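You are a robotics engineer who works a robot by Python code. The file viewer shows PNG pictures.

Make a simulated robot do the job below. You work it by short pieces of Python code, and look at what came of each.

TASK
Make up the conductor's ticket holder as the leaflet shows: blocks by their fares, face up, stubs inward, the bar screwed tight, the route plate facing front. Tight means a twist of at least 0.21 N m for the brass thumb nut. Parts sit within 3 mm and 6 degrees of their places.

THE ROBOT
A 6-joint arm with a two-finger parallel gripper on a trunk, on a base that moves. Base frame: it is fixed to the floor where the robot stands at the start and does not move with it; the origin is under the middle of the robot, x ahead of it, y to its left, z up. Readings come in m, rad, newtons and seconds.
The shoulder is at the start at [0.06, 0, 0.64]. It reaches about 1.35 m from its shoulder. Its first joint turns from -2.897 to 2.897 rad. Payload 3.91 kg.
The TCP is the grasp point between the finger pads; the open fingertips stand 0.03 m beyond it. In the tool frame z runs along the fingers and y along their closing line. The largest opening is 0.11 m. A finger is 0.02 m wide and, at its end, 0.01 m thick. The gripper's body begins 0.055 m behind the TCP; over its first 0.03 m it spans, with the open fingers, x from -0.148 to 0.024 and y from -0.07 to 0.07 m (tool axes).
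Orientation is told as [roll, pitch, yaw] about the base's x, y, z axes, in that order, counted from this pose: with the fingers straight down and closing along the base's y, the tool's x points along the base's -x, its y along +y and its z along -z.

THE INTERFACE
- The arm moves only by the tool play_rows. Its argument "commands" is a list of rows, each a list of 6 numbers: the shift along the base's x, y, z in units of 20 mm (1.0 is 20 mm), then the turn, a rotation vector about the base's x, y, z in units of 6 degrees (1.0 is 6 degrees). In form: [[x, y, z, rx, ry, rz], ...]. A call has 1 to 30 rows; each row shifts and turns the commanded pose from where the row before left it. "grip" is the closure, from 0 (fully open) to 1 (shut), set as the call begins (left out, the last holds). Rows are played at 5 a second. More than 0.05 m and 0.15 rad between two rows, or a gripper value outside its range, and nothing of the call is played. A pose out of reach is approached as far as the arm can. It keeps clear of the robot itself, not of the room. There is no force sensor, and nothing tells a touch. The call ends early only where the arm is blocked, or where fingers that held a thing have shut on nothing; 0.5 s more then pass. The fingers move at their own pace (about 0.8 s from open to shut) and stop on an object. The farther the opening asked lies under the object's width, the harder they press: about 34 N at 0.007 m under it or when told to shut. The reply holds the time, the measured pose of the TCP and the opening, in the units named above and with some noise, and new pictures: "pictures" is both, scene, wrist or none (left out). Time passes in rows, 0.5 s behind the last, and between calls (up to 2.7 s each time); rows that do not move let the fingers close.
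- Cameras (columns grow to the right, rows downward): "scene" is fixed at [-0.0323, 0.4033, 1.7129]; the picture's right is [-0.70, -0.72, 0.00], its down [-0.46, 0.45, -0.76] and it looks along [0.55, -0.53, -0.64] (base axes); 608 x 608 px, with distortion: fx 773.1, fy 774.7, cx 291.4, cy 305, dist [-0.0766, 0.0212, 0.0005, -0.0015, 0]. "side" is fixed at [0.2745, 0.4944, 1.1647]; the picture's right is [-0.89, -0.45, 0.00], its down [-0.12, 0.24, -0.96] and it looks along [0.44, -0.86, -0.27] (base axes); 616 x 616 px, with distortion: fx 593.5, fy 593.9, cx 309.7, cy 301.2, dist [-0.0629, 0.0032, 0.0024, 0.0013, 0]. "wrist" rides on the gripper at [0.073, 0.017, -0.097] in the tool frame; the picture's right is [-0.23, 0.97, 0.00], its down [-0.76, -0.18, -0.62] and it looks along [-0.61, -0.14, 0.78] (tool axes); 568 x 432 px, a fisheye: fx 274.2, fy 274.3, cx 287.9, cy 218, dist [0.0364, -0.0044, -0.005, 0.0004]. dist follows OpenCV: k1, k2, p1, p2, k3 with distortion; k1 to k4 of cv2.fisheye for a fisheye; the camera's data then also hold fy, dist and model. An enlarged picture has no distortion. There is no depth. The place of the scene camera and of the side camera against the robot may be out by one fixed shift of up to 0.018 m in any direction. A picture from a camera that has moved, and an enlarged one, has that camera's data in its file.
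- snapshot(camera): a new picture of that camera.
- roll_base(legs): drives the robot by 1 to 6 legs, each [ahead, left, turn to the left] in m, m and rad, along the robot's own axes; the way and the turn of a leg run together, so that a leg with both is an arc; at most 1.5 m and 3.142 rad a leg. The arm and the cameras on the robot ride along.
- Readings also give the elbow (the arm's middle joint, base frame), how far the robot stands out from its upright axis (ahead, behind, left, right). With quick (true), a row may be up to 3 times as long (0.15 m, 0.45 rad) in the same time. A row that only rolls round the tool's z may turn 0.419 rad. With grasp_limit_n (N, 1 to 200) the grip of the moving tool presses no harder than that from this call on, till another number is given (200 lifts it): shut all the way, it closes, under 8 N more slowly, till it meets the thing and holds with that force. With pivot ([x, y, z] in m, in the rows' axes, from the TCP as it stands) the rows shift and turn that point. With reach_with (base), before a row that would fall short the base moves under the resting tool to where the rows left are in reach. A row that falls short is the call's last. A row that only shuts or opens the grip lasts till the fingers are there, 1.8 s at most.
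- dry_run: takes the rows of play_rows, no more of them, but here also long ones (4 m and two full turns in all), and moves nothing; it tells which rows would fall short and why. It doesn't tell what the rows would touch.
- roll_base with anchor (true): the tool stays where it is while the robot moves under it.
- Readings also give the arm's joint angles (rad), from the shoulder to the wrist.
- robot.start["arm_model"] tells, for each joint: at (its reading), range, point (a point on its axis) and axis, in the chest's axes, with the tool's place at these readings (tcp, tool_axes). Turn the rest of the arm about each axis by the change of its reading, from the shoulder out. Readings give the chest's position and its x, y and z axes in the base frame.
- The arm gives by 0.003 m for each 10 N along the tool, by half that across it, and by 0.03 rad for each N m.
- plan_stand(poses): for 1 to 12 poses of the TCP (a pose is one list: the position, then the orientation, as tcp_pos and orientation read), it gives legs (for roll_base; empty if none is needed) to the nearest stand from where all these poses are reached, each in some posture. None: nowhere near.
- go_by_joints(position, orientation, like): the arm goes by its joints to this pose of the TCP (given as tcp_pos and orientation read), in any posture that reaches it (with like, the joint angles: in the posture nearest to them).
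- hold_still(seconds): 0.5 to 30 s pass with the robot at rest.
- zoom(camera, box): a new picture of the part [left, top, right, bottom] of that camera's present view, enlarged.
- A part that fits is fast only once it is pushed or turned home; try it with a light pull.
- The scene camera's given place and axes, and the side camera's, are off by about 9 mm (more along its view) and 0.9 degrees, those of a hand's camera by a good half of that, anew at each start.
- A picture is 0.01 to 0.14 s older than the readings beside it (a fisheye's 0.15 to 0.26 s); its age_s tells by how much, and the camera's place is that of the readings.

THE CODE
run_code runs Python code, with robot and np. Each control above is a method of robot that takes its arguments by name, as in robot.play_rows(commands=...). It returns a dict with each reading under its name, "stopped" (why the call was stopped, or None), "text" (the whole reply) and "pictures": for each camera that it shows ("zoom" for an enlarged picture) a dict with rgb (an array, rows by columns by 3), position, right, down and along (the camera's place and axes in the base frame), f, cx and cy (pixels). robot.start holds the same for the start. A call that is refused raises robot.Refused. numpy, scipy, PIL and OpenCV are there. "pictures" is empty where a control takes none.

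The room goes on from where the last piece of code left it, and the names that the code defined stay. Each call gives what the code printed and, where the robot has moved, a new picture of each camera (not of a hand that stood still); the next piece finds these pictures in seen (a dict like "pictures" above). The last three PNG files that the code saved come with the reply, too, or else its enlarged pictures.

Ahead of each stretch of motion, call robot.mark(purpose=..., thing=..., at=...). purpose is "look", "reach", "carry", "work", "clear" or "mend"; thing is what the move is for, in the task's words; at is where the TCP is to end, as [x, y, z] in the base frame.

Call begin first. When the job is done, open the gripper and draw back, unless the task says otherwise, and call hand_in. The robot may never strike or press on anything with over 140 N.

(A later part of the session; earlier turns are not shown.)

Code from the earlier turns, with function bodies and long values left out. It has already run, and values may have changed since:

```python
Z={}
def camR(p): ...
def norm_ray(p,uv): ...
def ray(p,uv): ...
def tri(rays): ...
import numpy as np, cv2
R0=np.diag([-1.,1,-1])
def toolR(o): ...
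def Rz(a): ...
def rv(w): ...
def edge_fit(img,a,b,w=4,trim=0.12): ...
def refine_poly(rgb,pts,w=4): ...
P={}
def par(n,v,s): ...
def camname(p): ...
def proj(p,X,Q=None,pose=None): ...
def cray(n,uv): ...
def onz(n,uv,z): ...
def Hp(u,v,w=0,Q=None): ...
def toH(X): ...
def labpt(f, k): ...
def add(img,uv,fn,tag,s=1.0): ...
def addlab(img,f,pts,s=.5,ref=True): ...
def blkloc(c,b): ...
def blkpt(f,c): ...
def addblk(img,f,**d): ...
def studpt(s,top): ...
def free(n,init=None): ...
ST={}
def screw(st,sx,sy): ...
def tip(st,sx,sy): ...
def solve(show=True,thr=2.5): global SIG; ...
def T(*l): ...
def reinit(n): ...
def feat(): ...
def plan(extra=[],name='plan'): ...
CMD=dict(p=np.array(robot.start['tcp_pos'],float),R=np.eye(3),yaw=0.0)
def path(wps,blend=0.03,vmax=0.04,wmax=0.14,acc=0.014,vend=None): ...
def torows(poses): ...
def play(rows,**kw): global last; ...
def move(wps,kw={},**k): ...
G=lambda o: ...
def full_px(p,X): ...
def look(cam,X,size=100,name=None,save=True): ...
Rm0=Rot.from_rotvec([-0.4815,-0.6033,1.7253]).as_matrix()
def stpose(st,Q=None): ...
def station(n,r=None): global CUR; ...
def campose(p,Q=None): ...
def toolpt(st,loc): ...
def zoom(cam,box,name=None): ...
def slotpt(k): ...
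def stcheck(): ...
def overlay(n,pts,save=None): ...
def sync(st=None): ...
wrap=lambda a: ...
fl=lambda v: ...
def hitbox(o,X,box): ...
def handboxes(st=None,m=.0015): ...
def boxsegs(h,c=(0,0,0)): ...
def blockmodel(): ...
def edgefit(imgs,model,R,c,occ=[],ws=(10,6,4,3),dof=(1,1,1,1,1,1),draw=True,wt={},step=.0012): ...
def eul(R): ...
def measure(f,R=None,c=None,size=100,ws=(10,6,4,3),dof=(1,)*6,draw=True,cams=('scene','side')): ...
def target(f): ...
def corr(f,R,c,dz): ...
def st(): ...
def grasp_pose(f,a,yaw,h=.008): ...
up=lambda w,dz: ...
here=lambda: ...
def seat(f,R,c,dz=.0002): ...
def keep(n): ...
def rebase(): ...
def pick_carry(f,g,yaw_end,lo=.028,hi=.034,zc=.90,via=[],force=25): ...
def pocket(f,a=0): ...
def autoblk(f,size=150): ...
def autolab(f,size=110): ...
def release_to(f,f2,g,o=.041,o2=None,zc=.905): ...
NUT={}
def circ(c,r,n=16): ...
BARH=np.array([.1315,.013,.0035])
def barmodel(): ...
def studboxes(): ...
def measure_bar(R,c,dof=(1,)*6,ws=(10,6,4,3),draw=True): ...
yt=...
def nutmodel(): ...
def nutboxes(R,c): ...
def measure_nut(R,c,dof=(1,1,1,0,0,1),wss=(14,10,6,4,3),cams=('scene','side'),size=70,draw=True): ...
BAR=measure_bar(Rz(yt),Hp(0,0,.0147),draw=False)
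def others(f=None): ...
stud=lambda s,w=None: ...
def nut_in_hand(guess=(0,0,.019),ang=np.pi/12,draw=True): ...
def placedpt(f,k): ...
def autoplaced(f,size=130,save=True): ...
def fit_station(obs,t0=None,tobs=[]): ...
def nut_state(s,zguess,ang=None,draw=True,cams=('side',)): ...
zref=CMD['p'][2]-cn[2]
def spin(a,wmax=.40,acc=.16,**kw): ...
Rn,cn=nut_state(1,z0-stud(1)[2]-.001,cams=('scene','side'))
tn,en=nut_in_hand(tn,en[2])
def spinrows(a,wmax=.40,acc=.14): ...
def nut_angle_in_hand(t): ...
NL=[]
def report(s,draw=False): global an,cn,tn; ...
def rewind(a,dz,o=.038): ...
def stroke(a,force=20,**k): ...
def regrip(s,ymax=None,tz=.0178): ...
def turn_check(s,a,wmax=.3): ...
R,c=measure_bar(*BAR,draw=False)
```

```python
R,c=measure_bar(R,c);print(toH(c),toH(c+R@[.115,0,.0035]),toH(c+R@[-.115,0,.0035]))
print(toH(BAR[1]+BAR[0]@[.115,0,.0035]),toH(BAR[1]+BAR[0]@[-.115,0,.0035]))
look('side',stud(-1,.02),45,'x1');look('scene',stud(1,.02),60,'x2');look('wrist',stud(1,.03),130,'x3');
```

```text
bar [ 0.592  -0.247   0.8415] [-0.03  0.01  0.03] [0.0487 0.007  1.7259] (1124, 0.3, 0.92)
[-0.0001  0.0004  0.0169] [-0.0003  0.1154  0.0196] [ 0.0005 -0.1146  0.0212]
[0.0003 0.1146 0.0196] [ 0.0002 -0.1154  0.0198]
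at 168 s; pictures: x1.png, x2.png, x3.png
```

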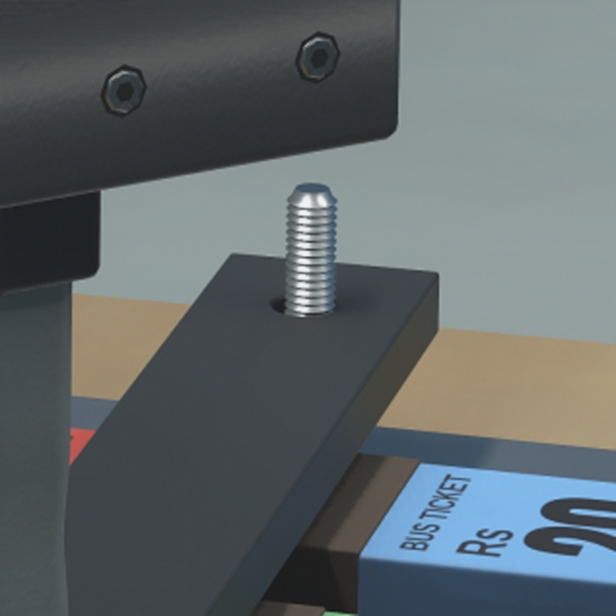

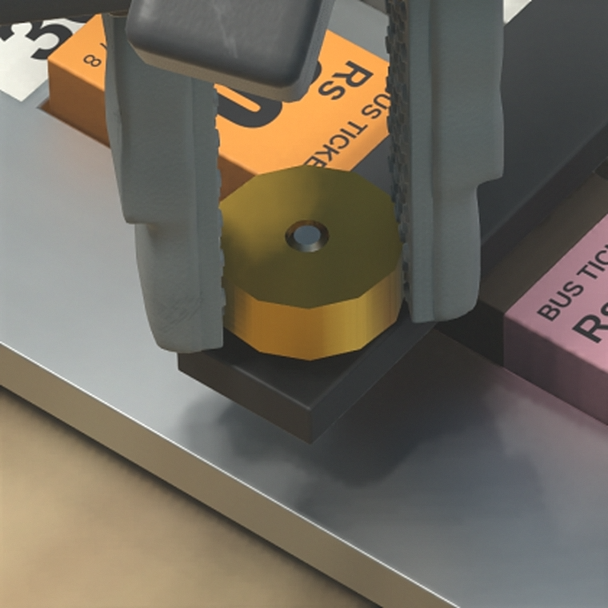

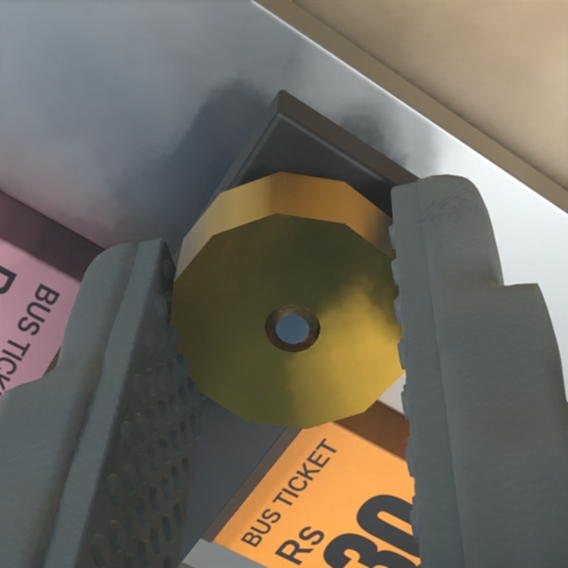

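```python
cs=lambda B:[B[1]+B[0]@(BARH*[a,b,c_]) for a in(1,-1) for b in(1,-1) for c_ in(1,-1)]
for n in('x1','x2','n_side'):
    print(n,'old',proj(Z[n],cs(BAR)).round(0).tolist());print(n,'new',proj(Z[n],cs((R,c))).round(0).tolist())
print(proj(Z['x1'],stud(-1)))
import glob,os
fs=sorted(glob.glob('*_zoom.png'));print(len(fs),fs[-5:])
print(NL)
```

```text
x1 old [[-170.0, 1159.0], [-168.0, 1231.0], [-442.0, 1131.0], [-440.0, 1201.0], [446.0, 278.0], [446.0, 333.0], [235.0, 264.0], [236.0, 318.0]]
x1 new [[-165.0, 1161.0], [-161.0, 1232.0], [-438.0, 1139.0], [-433.0, 1209.0], [441.0, 265.0], [443.0, 320.0], [230.0, 255.0], [232.0, 310.0]]
x2 old [[309.0, 407.0], [311.0, 439.0], [174.0, 333.0], [176.0, 365.0], [1270.0, -510.0], [1268.0, -478.0], [1142.0, -566.0], [1141.0, -535.0]]
x2 new [[310.0, 410.0], [312.0, 443.0], [174.0, 339.0], [178.0, 372.0], [1266.0, -517.0], [1265.0, -485.0], [1138.0, -570.0], [1138.0, -539.0]]
n_side old [[366.0, 437.0], [367.0, 483.0], [191.0, 419.0], [193.0, 464.0], [761.0, -129.0], [762.0, -93.0], [626.0, -138.0], [627.0, -103.0]]
n_side new [[369.0, 439.0], [371.0, 484.0], [194.0, 424.0], [197.0, 469.0], [759.0, -137.0], [760.0, -102.0], [623.0, -143.0], [624.0, -108.0]]
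[312.5092 187.0509]
0 []
[(1, np.float64(-3.180000000000001), 3.1, np.float64(0.16428974143955852), np.float64(0.0032294604047248265), 0.0274), (1, np.float64(2.579999999999998), 2.575, np.float64(0.1695617993435975), np.float64(0.0031989841702998456), 0.038), (1, np.float64(-3.180000000000001), 3.096, np.float64(0.18491671062312035), np.float64(0.002275166105014881), 0.0286), (1, np.float64(2.5027038544052567), 2.496, np.float64(0.2607938424005303), np.float64(0.002237197782260947), 0.0376), (1, np.float64(-3.1982961455947447), 3.079, np.float64(0.2642327620981183), np.float64(0.001366137951154478), 0.0293), (1, np.float64(2.56372376028551), 2.555, np.float64(0.26965028937620183), np.float64(0.0013343484864930533), 0.0382), (1, np.float64(-3.1992762397144907), 3.075, np.float64(0.24787972519587753), np.float64(0.0004798597025232887), 0.028), (1, np.float64(2.546390629263524), 2.54, np.float64(0.2640723269767466), np.float64(0.0004268279450465595), 0.038), (1, np.float64(0.7133906292635239), 0.702, np.float64(0.27281550107837294), np.float64(0.00013835022710795286), 0.0281), (1, np.float64(-0.595609370736476), -0.6, np.float64(0.3903227703821498), np.float64(-8.628026747858897e-05), 0.0274)]
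at 168 s; pictures: none, as the robot has not moved
```

```python
NUTL=dict(cmd=here(),cn=cn.copy(),ang=last['orientation'][2]+an,zref=zref);BAR=(R,c)
OFF=np.array([-.0007,.003,.0006])
na=P['nutA'];g=np.r_[na[0]-.0003+OFF[0],na[1]+OFF[1],P['ztray'][0]+.0345+OFF[2],-2.89]
robot.mark(purpose='clear',thing='brass thumb nut',at=fl(up(here(),.03)))
play([[0]*6],grip=G(.037))
robot.mark(purpose='reach',thing='second brass thumb nut',at=fl(g))
h=here();h[2]=.922
move([h,[g[0],g[1],.90,g[3]],up(g,.02)],blend=.022,vend=.008);st()
BAR=measure_bar(*BAR,draw=False);print(toH(BAR[1]))
Rn,cn=measure_nut(Rz(NUT['nutA']),na)
Rt,pt=stpose(CUR);t_,a_,q=nut_angle_in_hand((cn-pt)@Rt);print('nut in tool frame: by reading',(cn-pt)@Rt*1e3,'by wrist',t_*1e3,np.degrees(a_),q)
zoom('side',[290,305,400,415],'x1');
```

```text
t 168.4 rows 1 cmd [ 0.5743 -0.1307  0.8794] -0.5956 tcp [0.5755, -0.1331, 0.8788] [0.001, 0.005, -0.603] open 0.0373 j6 0.347
t 173.3 rows 22 cmd [0.7925 0.0353 0.867 ] -2.89 tcp [0.7919, 0.0325, 0.8654] [0.0, 0.002, -2.897] open 0.0373 j6 2.941
bar [ 0.5925 -0.2474  0.8413] [ 0.45 -0.4  -0.27] [0.0331 0.0082 1.7245] (1454, 0.48, 0.85)
[ 0.0003 -0.0001  0.0167]
nut [0.7936 0.0323 0.8273] [ 0.04 -0.03 -0.04] [ 0.      0.     -0.1899] (299, 0.33, 0.74)
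nut in tool frame: by reading [ 1.5025  0.5922 38.1332] by wrist [ 1.5573  0.3421 38.8206] 5.23090860087487 (248, 0.15, 0.96)
at 173 s; pictures: scene, wrist, side, o_n_scene.png, o_n_side.png, x1.png
```

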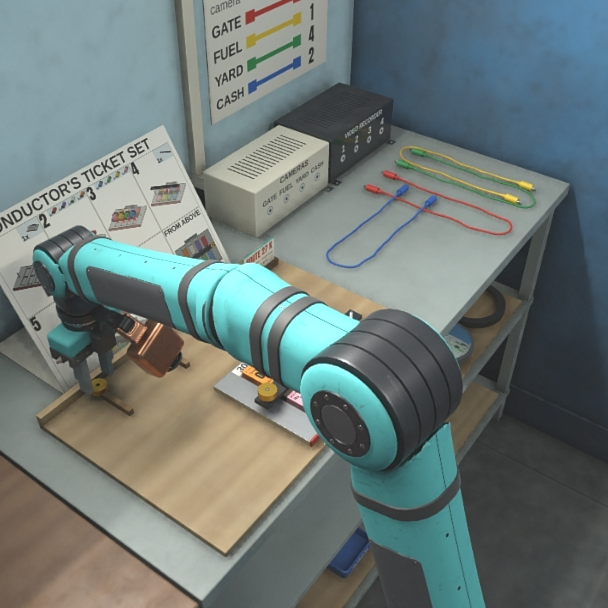

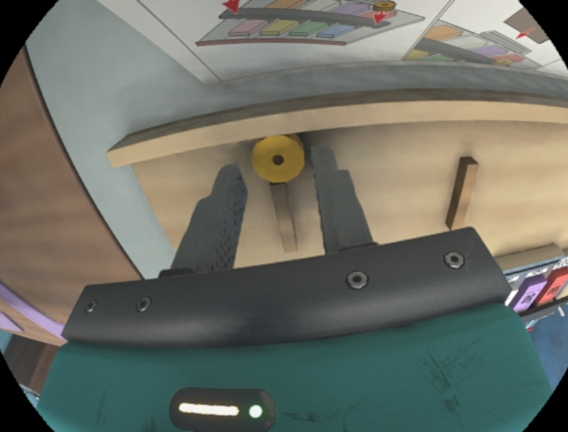

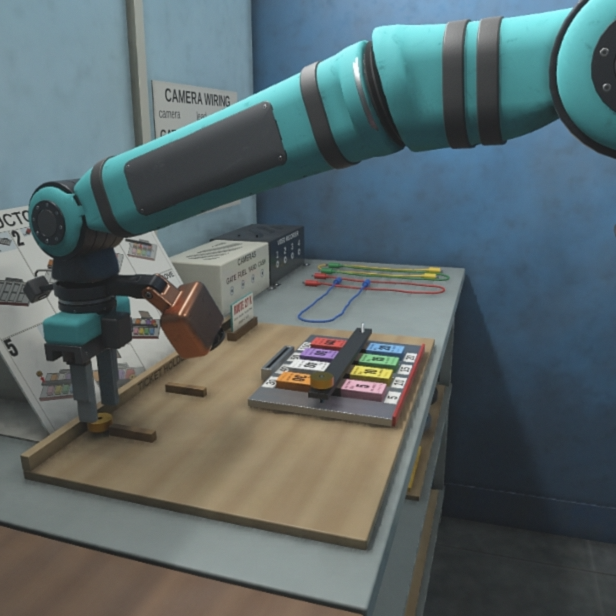

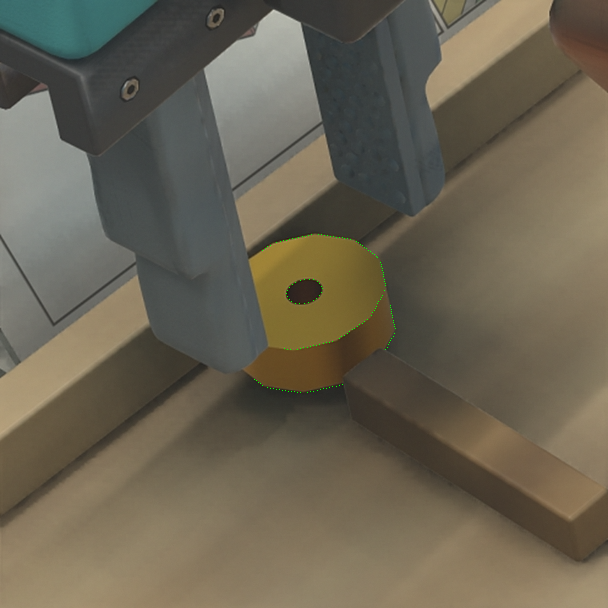

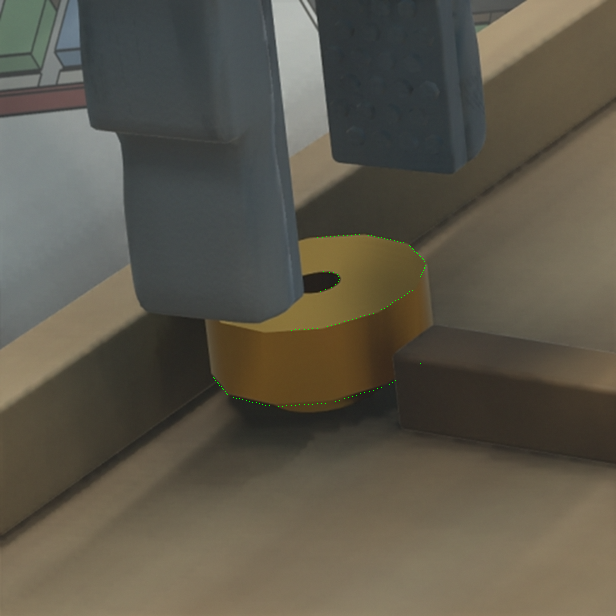

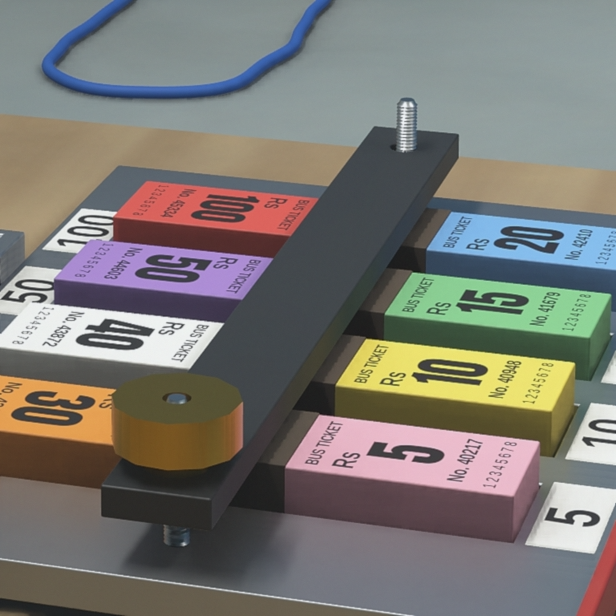

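```python
d=Rt@(np.array([.00153,.0004,.0386])-[.0004,0,.0183])
g=np.r_[CMD['p']+d,CMD['yaw']];mid=g.copy();mid[2]=CMD['p'][2]-.004
move([mid,g],blend=.004,acc=.006)
play([[0]*6],grip=1.0,grasp_limit_n=20)
if .026<last['opening']<.031:
    st();tn,an,q=nut_angle_in_hand(np.array([.0004,0,.0183]));print(tn,an,q)
    yw=2.33;OFF=np.array([-.0003,.003,.0005])
    w=np.r_[stud(-1)+[0,0,.0035+.0157]-Rz(yw)@R0@tn+OFF,yw]
    robot.mark(purpose='carry',thing='second brass thumb nut',at=fl(up(w,-.015)))
    h=here();h[2]=w[2]+.012
    move([h,up(w,.012),w],dict(quick=True),blend=[.035,.015],vmax=.03,wmax=.28,acc=.012,vend=.005);st()
    tn,en=nut_in_hand(tn,an)
    look('side',stud(-1)+[0,0,.01],70,'n_side');look('scene',stud(-1)+[0,0,.01],70,'n_scene')
```

```text
t 174.6 rows 4 cmd [0.7938 0.0352 0.8467] -2.89 tcp [0.7924, 0.0327, 0.8454] [0.0, 0.002, -2.897] open 0.0373 j6 2.941
t 175.5 rows 1 cmd [0.7938 0.0352 0.8467] -2.89 tcp [0.7926, 0.0322, 0.8458] [0.0, 0.002, -2.897] open 0.0291 j6 2.941
[0.0009 0.     0.0178] 0.09760361072387329 (183, 0.14, 0.87)
t 180.9 rows 25 cmd [ 0.6087 -0.3577  0.8976] 2.33 tcp [0.6074, -0.3609, 0.8976] [0.002, 0.002, 2.317] open 0.0291 j6 -2.901
nut in hand [ 0.5731 -0.0667 18.2514] [-0.0047 -0.0074  0.0958] (238, 0.2, 0.94)
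at 181 s; pictures: scene, wrist, side, o_n_wrist.png, n_side.png, n_scene.png
```

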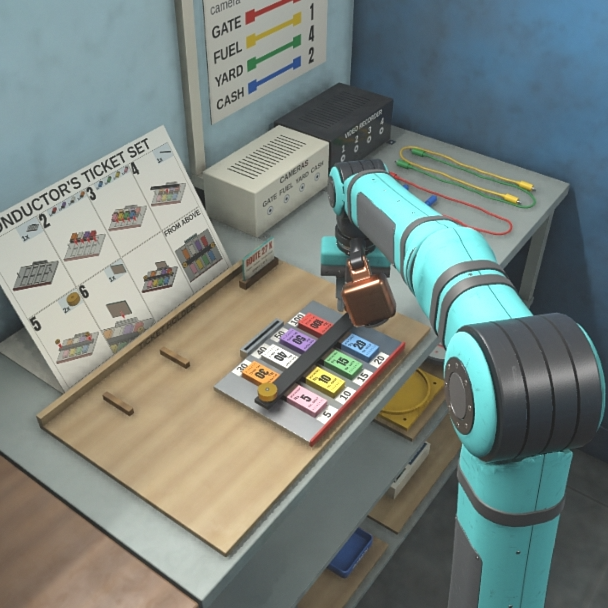

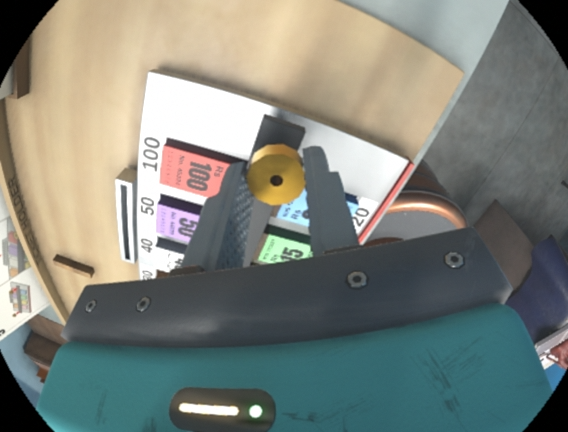

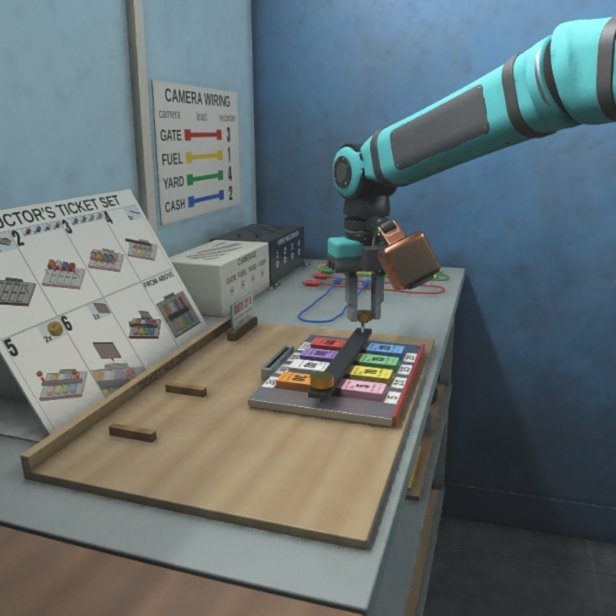

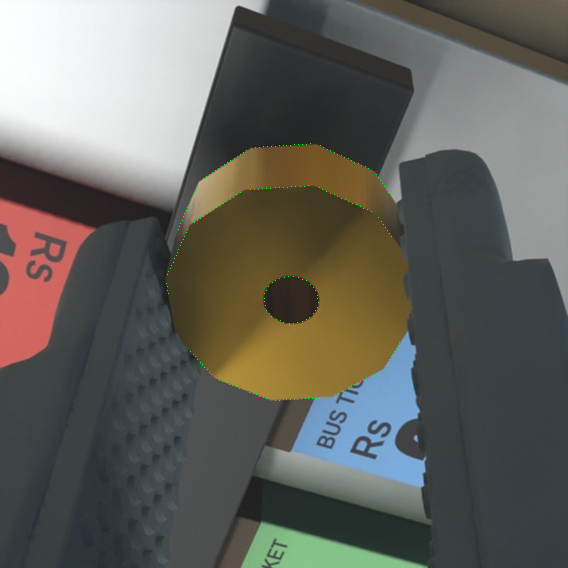

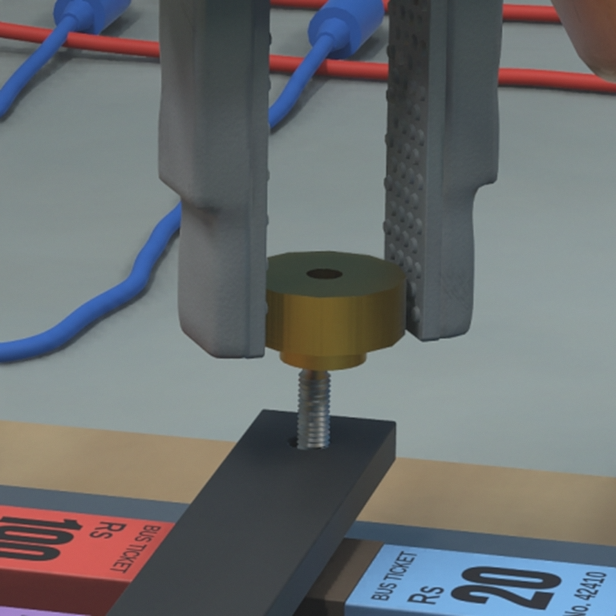

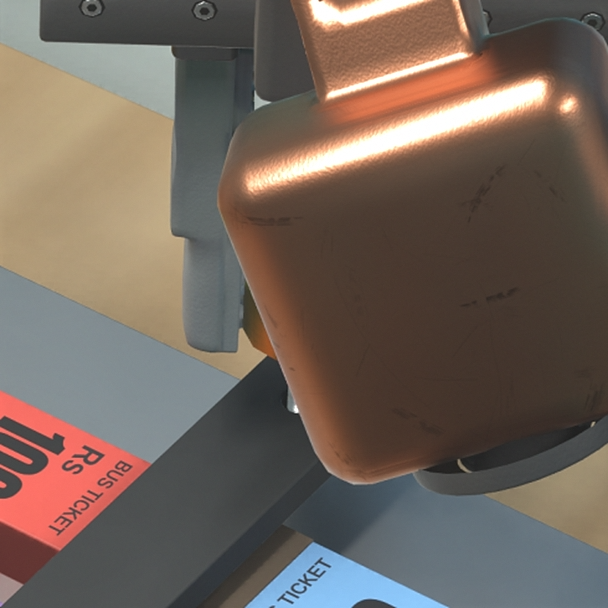

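```python
zoom('wrist',[100,125,240,265],'w_a');zoom('wrist',[300,140,410,250],'w_b')
print({k:proj(Z['w_a'],slotpt(k)(P)).round(1) for k in('BL','FL','BR','FR')},[proj(Z['w_a'],placedpt(100,k)(P)).round(1) for k in('EL','ER')],[proj(Z['w_a'],labpt(100,k)(P)).round(1) for k in range(4)])
print([proj(Z['w_b'],placedpt(20,k)(P)).round(1) for k in('EL','ER')],[proj(Z['w_b'],labpt(20,k)(P)).round(1) for k in range(4)])
print([proj(Z['n_scene'],tip(CUR,-1,s)(P)).round(1) for s in(1,-1)],[proj(Z['n_side'],tip(CUR,-1,s)(P)).round(1) for s in(1,-1)])
```

```text
{'BL': array([121.1, 521.3]), 'FL': array([177.6, 533.6]), 'BR': array([ 97.4, 228.1]), 'FR': array([171.9, 249.5])} [array([288.7, 120.4]), array([279.3, 254.6])] [array([201.4, 210.1]), array([202.1,  55.3]), array([288. ,  84.2]), array([277.9, 232.9])]
[array([184.6, 487.9]), array([280.8, 345.1])] [array([188. , 461.7]), array([293. , 303.9]), array([378.9, 332.8]), array([267.7, 485.5])]
[array([395.9, 356.1]), array([236.8, 350.9])] [array([423.6, 337.1]), array([264.9, 352.6])]
at 181 s; pictures: w_a.png, w_b.png
```

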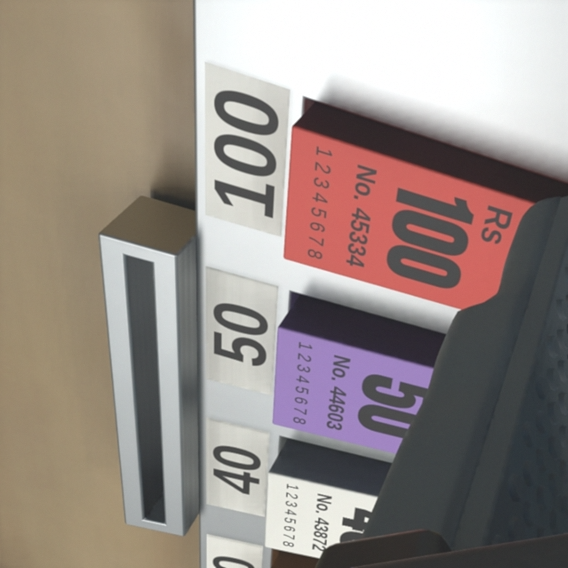

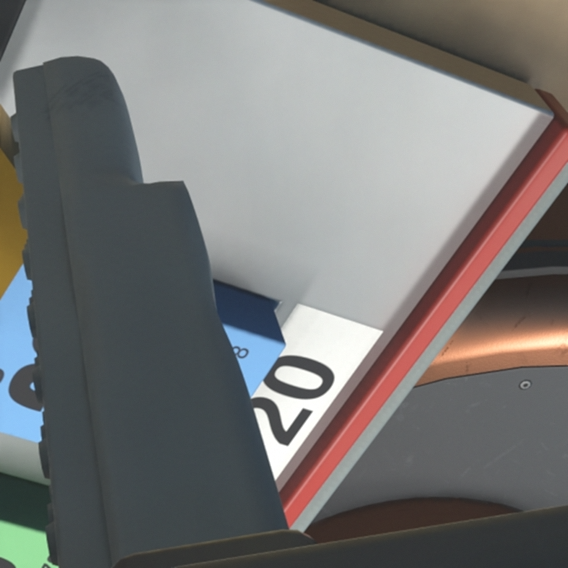

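```python
q=refine_poly(Z['w_a']['rgb'],[(205,216),(205,62),(291,89),(281,237)])
ob=[('w_a',q[k],labpt(100,k),'',1.2) for k in range(4)]
ob+=[('w_a',np.array(u),slotpt(k),'',2) for k,u in[('BL',(126,524)),('FL',(183,536)),('BR',(100,233)),('FR',(176,255))]]
ob+=[('w_a',np.array((293,125)),placedpt(100,'EL'),'',1.5),('w_a',np.array((284,259)),placedpt(100,'ER'),'',1.5),('w_b',np.array((285,343)),placedpt(20,'ER'),'',1.5),('w_b',np.array((298,304)),labpt(20,1),'',1.5),('w_b',np.array((384,331)),labpt(20,2),'',1.5)]
t2=fit_station(ob,tn,[('n_side',(324,273.5),.7),('n_wrist',(291,299.5),1)])
Rt,pt=stpose(CUR);off=pt+Rt@t2-stud(-1);print('nut top - stud top',off*1e3,'hand-cmd',pt-CMD['p'])
if np.linalg.norm(off[:2])<.003:
    w=np.r_[CMD['p']-[off[0],off[1],0],CMD['yaw']];dz=off[2]-.0115
    play(torows(np.array([up(w,-.0003),up(w,-.0012),up(w,-.4*dz),up(w,-.7*dz),up(w,-dz)])));st()
    Rn,cn=nut_state(-1,.0125,ang=last['orientation'][2]+an);tn,an,q=nut_angle_in_hand(tn);print(tn,an,q,'lag',zref-(CMD['p'][2]-cn[2]))
```

```text
e [ 0.5351 -0.1115 -0.0696  0.0713  0.3104 -6.6929 -0.5249 -0.0419  0.9512] res [ 0.6  0.1  0.6 -0.1 -2.5 -1.4 -2.1 -0.6  0.6  0.5  0.2  0.5  1.1  0.1  0.1 -0.5 -0.8 -0.  -0.5 -0.3  0.3  1.3 -0.3 -0.2 -0.1  0.7 -0.8 -0.4  0.7 -0. ]
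nut top - stud top [-1.4999  0.2802 18.1941] hand-cmd [-0.0007 -0.0034 -0.0001]
t 182.5 rows 5 cmd [ 0.6102 -0.3579  0.8909] 2.33 tcp [0.6085, -0.3612, 0.89] [-0.001, -0.004, 2.323] open 0.0291 j6 -2.906
nut [ 0.61   -0.3613  0.8714] [ 0.47  0.   -1.19] [0.     0.     2.3837] (151, 0.36, 0.85)
 nut top - stud top [ 0.47  0.   11.31] angle deg mod30 16.6
[ 0.0007 -0.      0.018 ] 0.09311155125179771 (238, 0.31, 0.92) lag -0.00013570818125285822
at 183 s; pictures: scene, wrist, side, o_n_side.png
```

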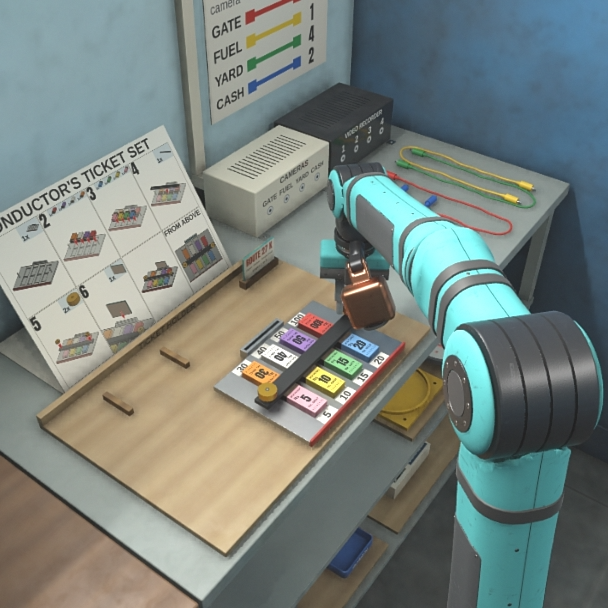

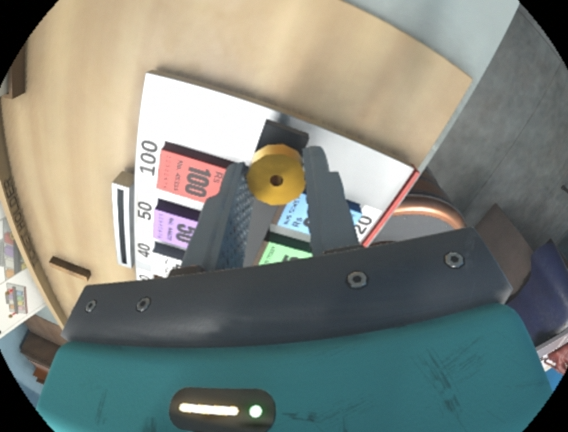

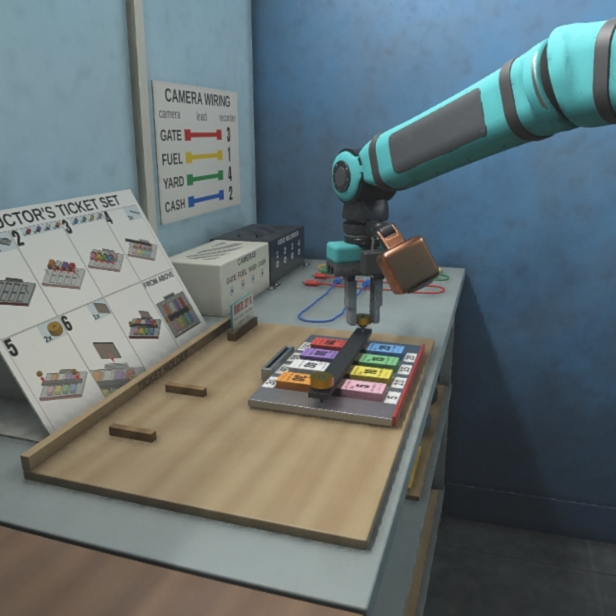

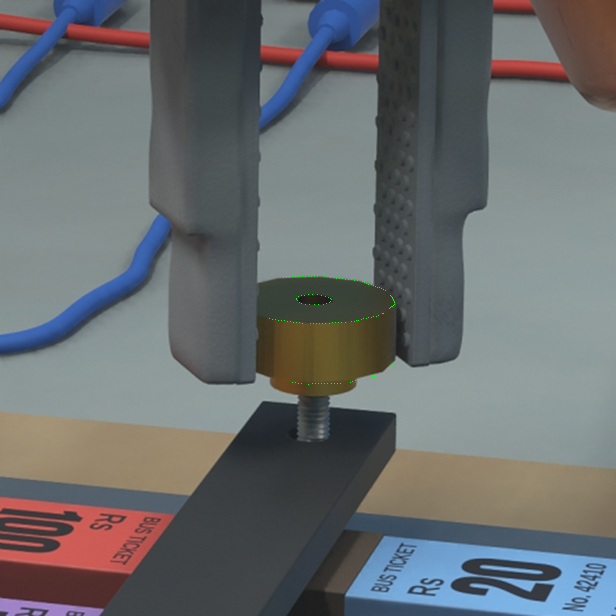

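```python
w=here()+[0,-.0002,-.0083,0]
move([w],acc=.002,vmax=.003);cn=stud(-1)+[0,0,.0046];report(-1)
robot.mark(purpose='work',thing='second brass thumb nut',at=fl(here()))
z0=cn[2]
if cn[2]-stud(-1)[2]<.0056:
    play(spinrows(-(2.95-last['joint angles'][-1])));report(-1,True)
    print('sank',z0-cn[2])
    if z0-cn[2]>.0005:
        for i in range(2):
            z0=cn[2];regrip(-1);stroke(2.95-last['joint angles'][-1]);report(-1,True);print('sank',z0-cn[2])
            if z0-cn[2]<.0006:break
```

```text
t 183.8 rows 5 cmd [ 0.6102 -0.3581  0.8826] 2.33 tcp [0.6089, -0.3616, 0.8839] [-0.002, -0.006, 2.323] open 0.0291 j6 -2.908
nut [ 0.6095 -0.3613  0.8638] [-0.04  0.   -0.52] [0.     0.     2.4363] (153, 0.23, 0.79)
 nut top - stud top [-0.04  0.    3.68] angle deg mod30 19.6
 in hand [ 0.45 -0.01 18.09] angle 6.1 (236, 0.3, 0.91) yaw lag -0.007 z lag 0.54
t 187.8 rows 17 cmd [ 0.6102 -0.3581  0.8826] -3.528 tcp [0.6095, -0.362, 0.882] [0.002, 0.0, 2.746] open 0.0289 j6 2.955
nut [ 0.6094 -0.3613  0.8629] [-0.11  0.   -0.49] [0.    0.    2.861] (113, 0.22, 0.77)
 nut top - stud top [-0.11  0.    2.79] angle deg mod30 13.9
 in hand [ 0.26 -0.07 18.15] angle 6.8 (227, 0.29, 0.92) yaw lag -0.0092 z lag -0.35
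sank 0.0008897600594015564
t 192.1 rows 17 cmd [ 0.6102 -0.3581  0.8818] 2.0877 tcp [0.6091, -0.3621, 0.8824] [-0.003, -0.002, 2.079] open 0.0381 j6 -2.667
nut [ 0.6094 -0.3613  0.8629] [-0.14  0.    0.36] [0.    0.    2.328] (237, 0.21, 0.72)
 nut top - stud top [-0.14  0.    2.76] angle deg mod30 13.4
 in hand [-0.55 -0.32 17.44] angle 15.4 (306, 0.24, 0.96) yaw lag -0.0087 z lag 0.46
t 193.0 rows 1 cmd [ 0.6102 -0.3581  0.8818] 2.0877 tcp [0.6089, -0.3617, 0.8828] [-0.004, -0.005, 2.078] open 0.0296 j6 -2.665
t 196.8 rows 16 cmd [ 0.6102 -0.3581  0.8818] -3.5293 tcp [0.6083, -0.3616, 0.8805] [0.003, -0.002, 2.747] open 0.029 j6 2.957
nut [ 0.6091 -0.3613  0.8621] [-0.44  0.   -0.41] [0.     0.     3.0168] (107, 0.27, 0.76)
 nut top - stud top [-0.44  0.    1.95] angle deg mod30 22.8
 in hand [-0.2  -0.07 17.43] angle 15.3 (230, 0.26, 0.94) yaw lag -0.0068 z lag -0.35
sank 0.000845732822064349
t 201.3 rows 18 cmd [ 0.6102 -0.3581  0.8809] 2.2359 tcp [0.6082, -0.3614, 0.8806] [-0.001, -0.002, 2.229] open 0.0384 j6 -2.813
nut [ 0.6091 -0.3613  0.862 ] [-0.44  0.    0.37] [0.     0.     2.4681] (209, 0.15, 0.73)
 nut top - stud top [-0.44  0.    1.91] angle deg mod30 21.4
 in hand [-0.03  0.32 17.45] angle 15.3 (304, 0.26, 0.95) yaw lag -0.0069 z lag 0.47
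t 202.4 rows 1 cmd [ 0.6102 -0.3581  0.8809] 2.2359 tcp [0.6082, -0.3616, 0.8802] [-0.001, -0.004, 2.229] open 0.028 j6 -2.815
t 206.6 rows 17 cmd [ 0.6102 -0.3581  0.8809] -3.5271 tcp [0.6104, -0.3612, 0.879] [0.002, 0.001, 2.746] open 0.0279 j6 2.953
nut [ 0.6093 -0.3613  0.8611] [-0.22  0.   -0.5 ] [0.    0.    2.994] (105, 0.35, 0.73)
 nut top - stud top [-0.22  0.    1.02] angle deg mod30 21.5
 in hand [-0.13 -0.09 17.45] angle 13.6 (215, 0.28, 0.92) yaw lag -0.0101 z lag -0.43
sank 0.000931707546707683
at 207 s; pictures: scene, wrist, side, o_n_side.png
```

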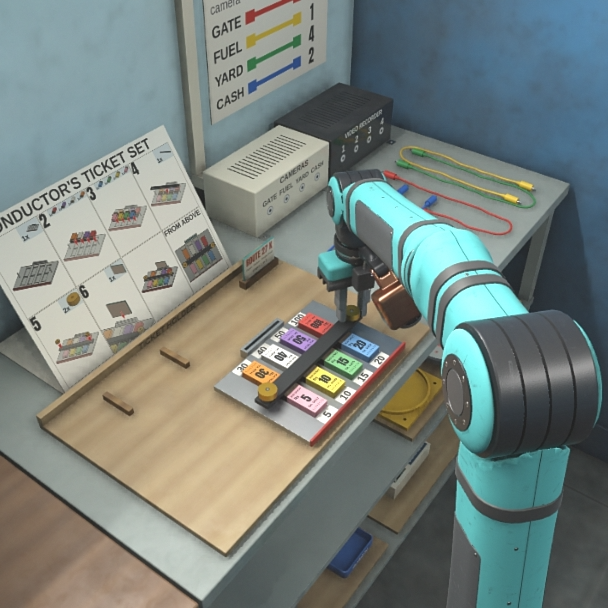

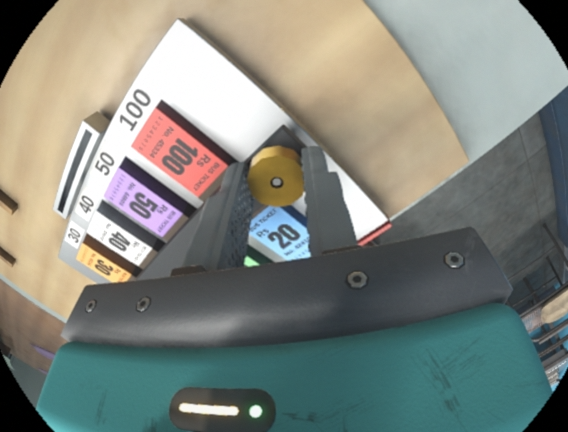

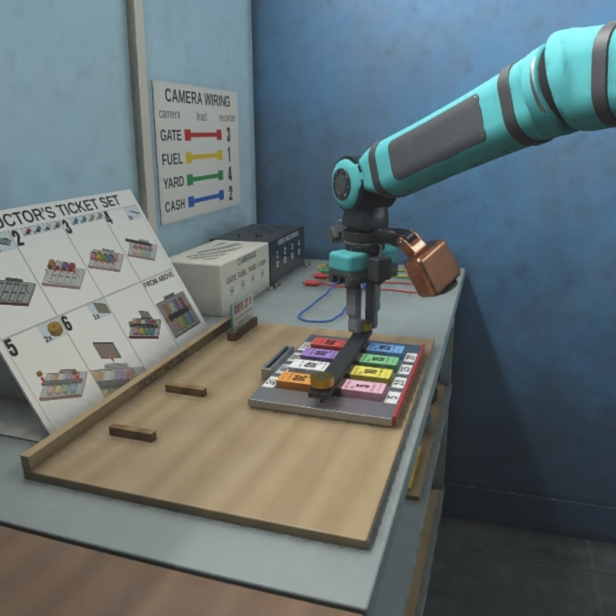

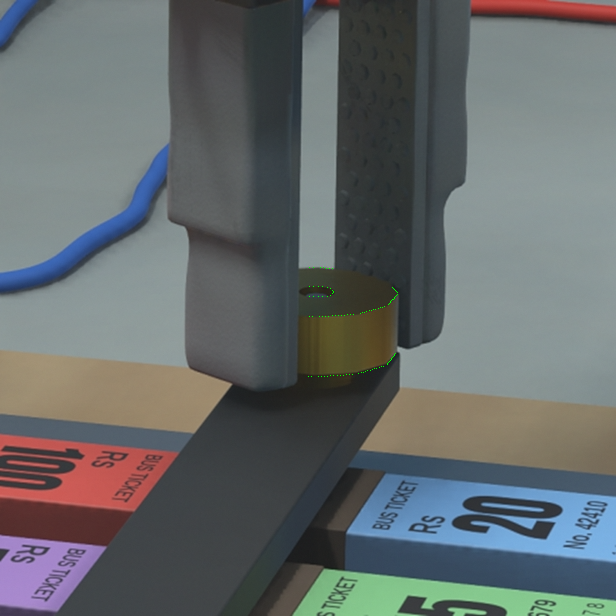

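```python
R,c=measure_bar(*BAR,draw=False);print(toH(c+R@[.115,0,.0035]),toH(c+R@[-.115,0,.0035]));BAR=(R,c)
regrip(-1)
play([[0]*6],grip=1.0,grasp_limit_n=20)
if not turn_check(-1,3.403,.4):
    turn_check(-1,2.95-last['joint angles'][-1])
R,c=measure_bar(*BAR,draw=False);print(toH(c+R@[.115,0,.0035]),toH(c+R@[-.115,0,.0035]));BAR=(R,c)
```

```text
bar [ 0.5909 -0.248   0.8433] [-1.56 -0.59  2.06] [0.0379 0.0238 1.711 ] (1867, 0.43, 0.94)
[0.0001 0.1146 0.0195] [-0.0025 -0.1153  0.025 ]
t 211.0 rows 18 cmd [ 0.6102 -0.3581  0.88  ] 2.208 tcp [0.608, -0.3621, 0.8804] [-0.004, 0.0, 2.197] open 0.0377 j6 -2.782
nut [ 0.6093 -0.3613  0.8611] [-0.22  0.    0.38] [0.     0.     2.4412] (199, 0.32, 0.74)
 nut top - stud top [-0.22  0.    1.  ] angle deg mod30 19.9
 in hand [-0.05  0.07 18.07] angle 15.4 (306, 0.27, 0.95) yaw lag -0.011 z lag 0.48
t 212.4 rows 1 cmd [ 0.6102 -0.3581  0.88  ] 2.208 tcp [0.6081, -0.3623, 0.8808] [-0.002, -0.001, 2.198] open 0.0281 j6 -2.782
t 215.2 rows 11 cmd [ 0.6102 -0.3581  0.88  ] -1.195 tcp [0.6081, -0.3619, 0.8799] [0.0, 0.004, -1.196] open 0.0273 j6 0.613
nut [ 0.6094 -0.3613  0.8606] [-0.14  0.   -0.11] [ 0.      0.     -0.7389] (171, 0.42, 0.77)
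 nut top - stud top [-0.14  0.    0.49] angle deg mod30 17.7
 in hand [-0.49  0.   18.06] angle 22.4 (210, 0.42, 0.96) yaw lag -0.001 z lag -0.03
  >>> lag -0.001 j6+j1+yaw 0.001 slip deg 7.0
bar [ 0.5902 -0.2482  0.8438] [-0.77 -0.21  0.49] [0.0426 0.0277 1.7041] (1827, 0.43, 0.88)
[0.0001 0.1145 0.0195] [-0.004  -0.1154  0.0259]
at 215 s; pictures: scene, wrist, side, o_n_side.png
```

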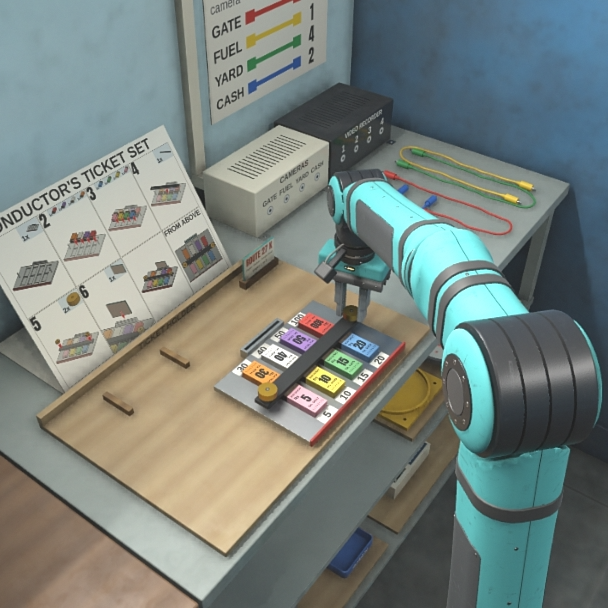

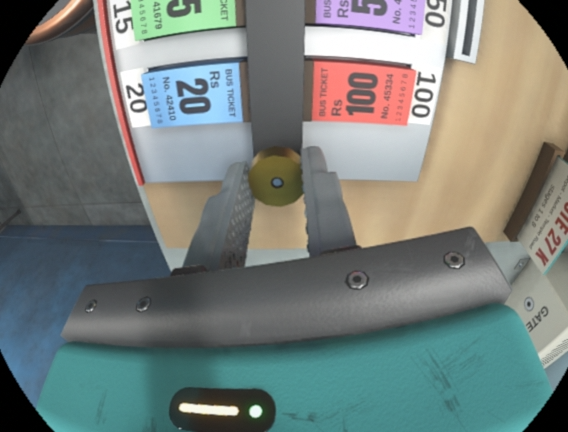

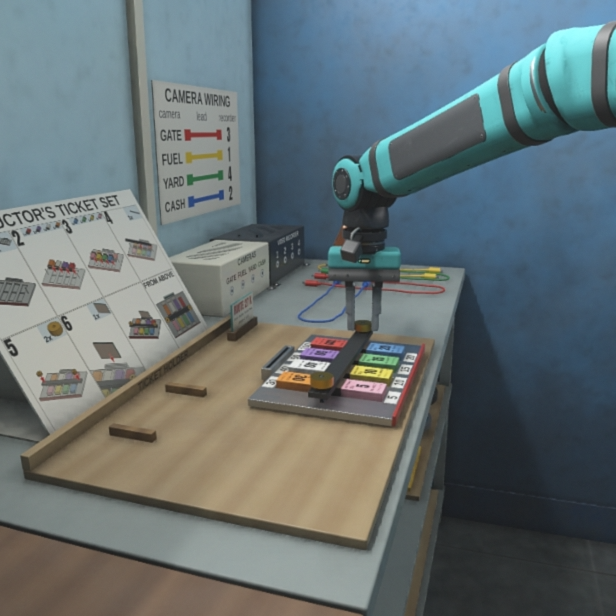

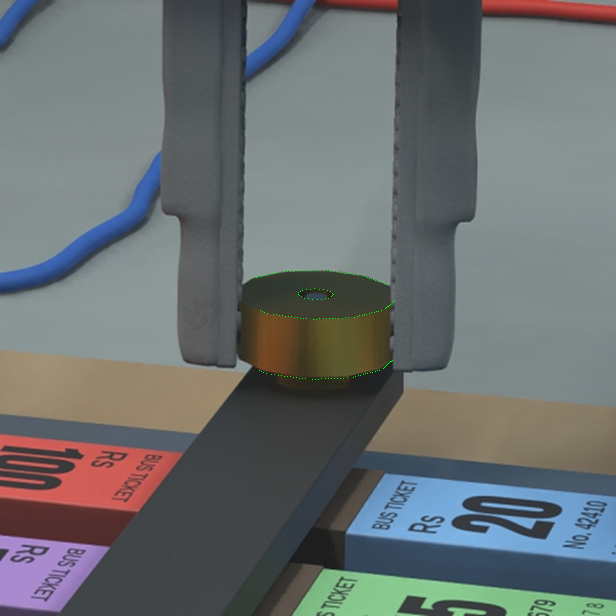

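```python
zoom('wrist',[190,0,370,180],'w_bar')
R,c=Rz(yt),Hp(0,0,.016)
ims=['w_bar']
for s in(1,-1):
    for cam in('scene','side'):n=f'bar_{cam}{s}';look(cam,c+R@[s*.10,0,-.003],100,n,save=False);ims.append(n)
occ=handboxes(m=.0005)+others()+studboxes()+nutboxes(Rz(0),stud(1))+nutboxes(Rz(0),stud(-1))
R,c,q=edgefit(ims,barmodel(),R,c,occ,(10,6,4,3),draw=False);print(eul(R),q,toH(c+R@[.115,0,.0035]),toH(c+R@[-.115,0,.0035]));BAR=(R,c)
for n,s in ST.items():
    if int(n[1:])>=52:
        r=s['r'];j=r['joint angles'];w=r['pictures']['wrist'];Rc=camR(w)@Rm0.T@R0
        print(n,round(s['cmd'][1],3),'lag',round(wrap(r['orientation'][2]-s['cmd'][1]),4),'cam',round(wrap(eul(Rc)[2]-s['cmd'][1]),4),'joints',round(-(j[0]+j[6]+s['cmd'][1]),4),r['opening'])
look('scene',stud(-1,.025),60,'x1');look('side',stud(-1,.02),45,'x2');
```

```text
[0.0287 0.01   1.7144] (2024, 0.43, 0.84) [0.0003 0.1145 0.0193] [-0.0014 -0.1155  0.0216]
s52 -0.9 lag -0.005 cam -0.003 joints -0.003 0.0274
s53 -3.18 lag -0.0032 cam -0.0013 joints -0.005 0.0274
s54 2.58 lag -0.005 cam -0.0033 joints -0.006 0.038
s55 -3.18 lag -0.0072 cam -0.0064 joints -0.009 0.0286
s56 2.503 lag -0.0067 cam -0.0066 joints -0.0067 0.0376
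s57 -3.198 lag -0.0059 cam -0.0056 joints -0.0077 0.0293
s58 2.564 lag -0.0087 cam -0.0077 joints -0.0077 0.0382
s59 -3.199 lag -0.0089 cam -0.007 joints -0.0087 0.028
s60 2.546 lag -0.0064 cam -0.0032 joints -0.0034 0.038
s61 0.713 lag -0.0114 cam -0.0082 joints -0.0084 0.0281
s62 -0.596 lag -0.0044 cam -0.0042 joints -0.0054 0.0274
s63 -2.89 lag -0.007 cam -0.0059 joints -0.007 0.0373
s64 -2.89 lag -0.007 cam -0.0056 joints -0.007 0.0291
s65 2.33 lag -0.013 cam -0.0114 joints -0.012 0.0291
s66 2.33 lag -0.007 cam -0.0049 joints -0.007 0.0291
s67 2.33 lag -0.007 cam -0.0042 joints -0.007 0.0291
s68 -3.528 lag -0.0092 cam -0.0047 joints -0.01 0.0289
s69 2.088 lag -0.0087 cam -0.0076 joints -0.0057 0.0381
s70 -3.529 lag -0.0068 cam -0.0055 joints -0.0107 0.029
s71 2.236 lag -0.0069 cam -0.006 joints -0.0079 0.0384
s72 -3.527 lag -0.0101 cam -0.0064 joints -0.0089 0.0279
s73 2.208 lag -0.011 cam -0.0103 joints -0.011 0.0377
s74 -1.195 lag -0.001 cam -0.001 joints -0.001 0.0273
at 215 s; pictures: w_bar.png, x1.png, x2.png
```

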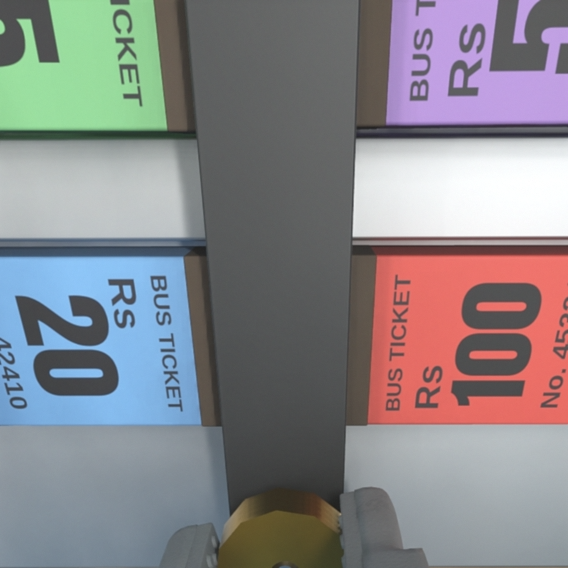

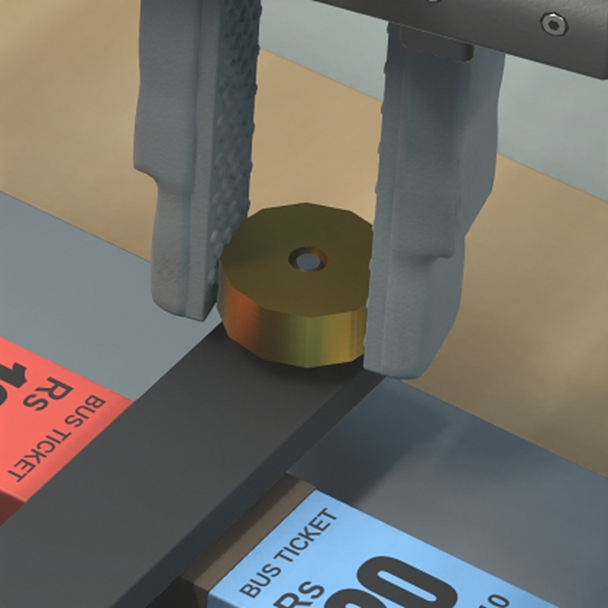

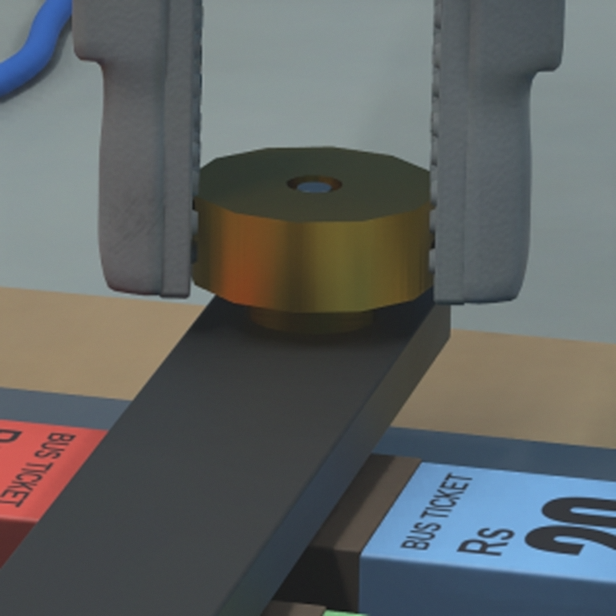

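```python
def turn_check(s,a,wmax=.3):
    a0=an;z0=cn[2];play(spinrows(-a,wmax=wmax));report(s,True)
    j=last['joint angles'];lag=(wrap(last['orientation'][2]-CMD['yaw'])-(j[0]+j[6]+CMD['yaw']))/2;sl=(an-a0+np.pi/12)%(np.pi/6)-np.pi/12
    print('  >>> lag',round(lag,4),'slip deg',round(np.degrees(sl),1),'sank',round((z0-cn[2])*1e3,3),'of',round(a/2/np.pi,3))
    return lag>0.002 or abs(sl)>np.radians(2.5) or bool(last['stopped'])
if not turn_check(-1,1.309):
    turn_check(-1,.95)
```

```text
t 217.1 rows 6 cmd [ 0.6102 -0.3581  0.88  ] -2.504 tcp [0.6094, -0.3619, 0.8779] [0.002, 0.001, -2.515] open 0.0273 j6 1.929
nut [ 0.6092 -0.3613  0.8605] [-0.32  0.    0.24] [ 0.      0.     -2.1221] (63, 0.37, 0.72)
 nut top - stud top [-0.32  0.    0.33] angle deg mod30 28.4
 in hand [-0.56 -0.02 18.17] angle 22.3 (208, 0.42, 0.91) yaw lag -0.011 z lag -0.18
  >>> lag -0.0095 slip deg -0.1 sank 0.156 of 0.208
t 218.7 rows 5 cmd [ 0.6102 -0.3581  0.88  ] -3.454 tcp [0.6094, -0.3623, 0.8778] [0.002, 0.003, 2.821] open 0.0273 j6 2.878
nut [ 0.6074 -0.3613  0.8608] [-2.12  0.    0.78] [ 0.      0.     -3.0449] (80, 0.72, 0.6)
 nut top - stud top [-2.12  0.    0.71] angle deg mod30 5.5
 in hand [-0.69 -0.09 18.34] angle 22.2 (203, 0.37, 0.94) yaw lag -0.0082 z lag 0.2
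  >>> lag -0.0076 slip deg -0.2 sank -0.38 of 0.151
at 219 s; pictures: scene, wrist, side, o_n_side.png
```

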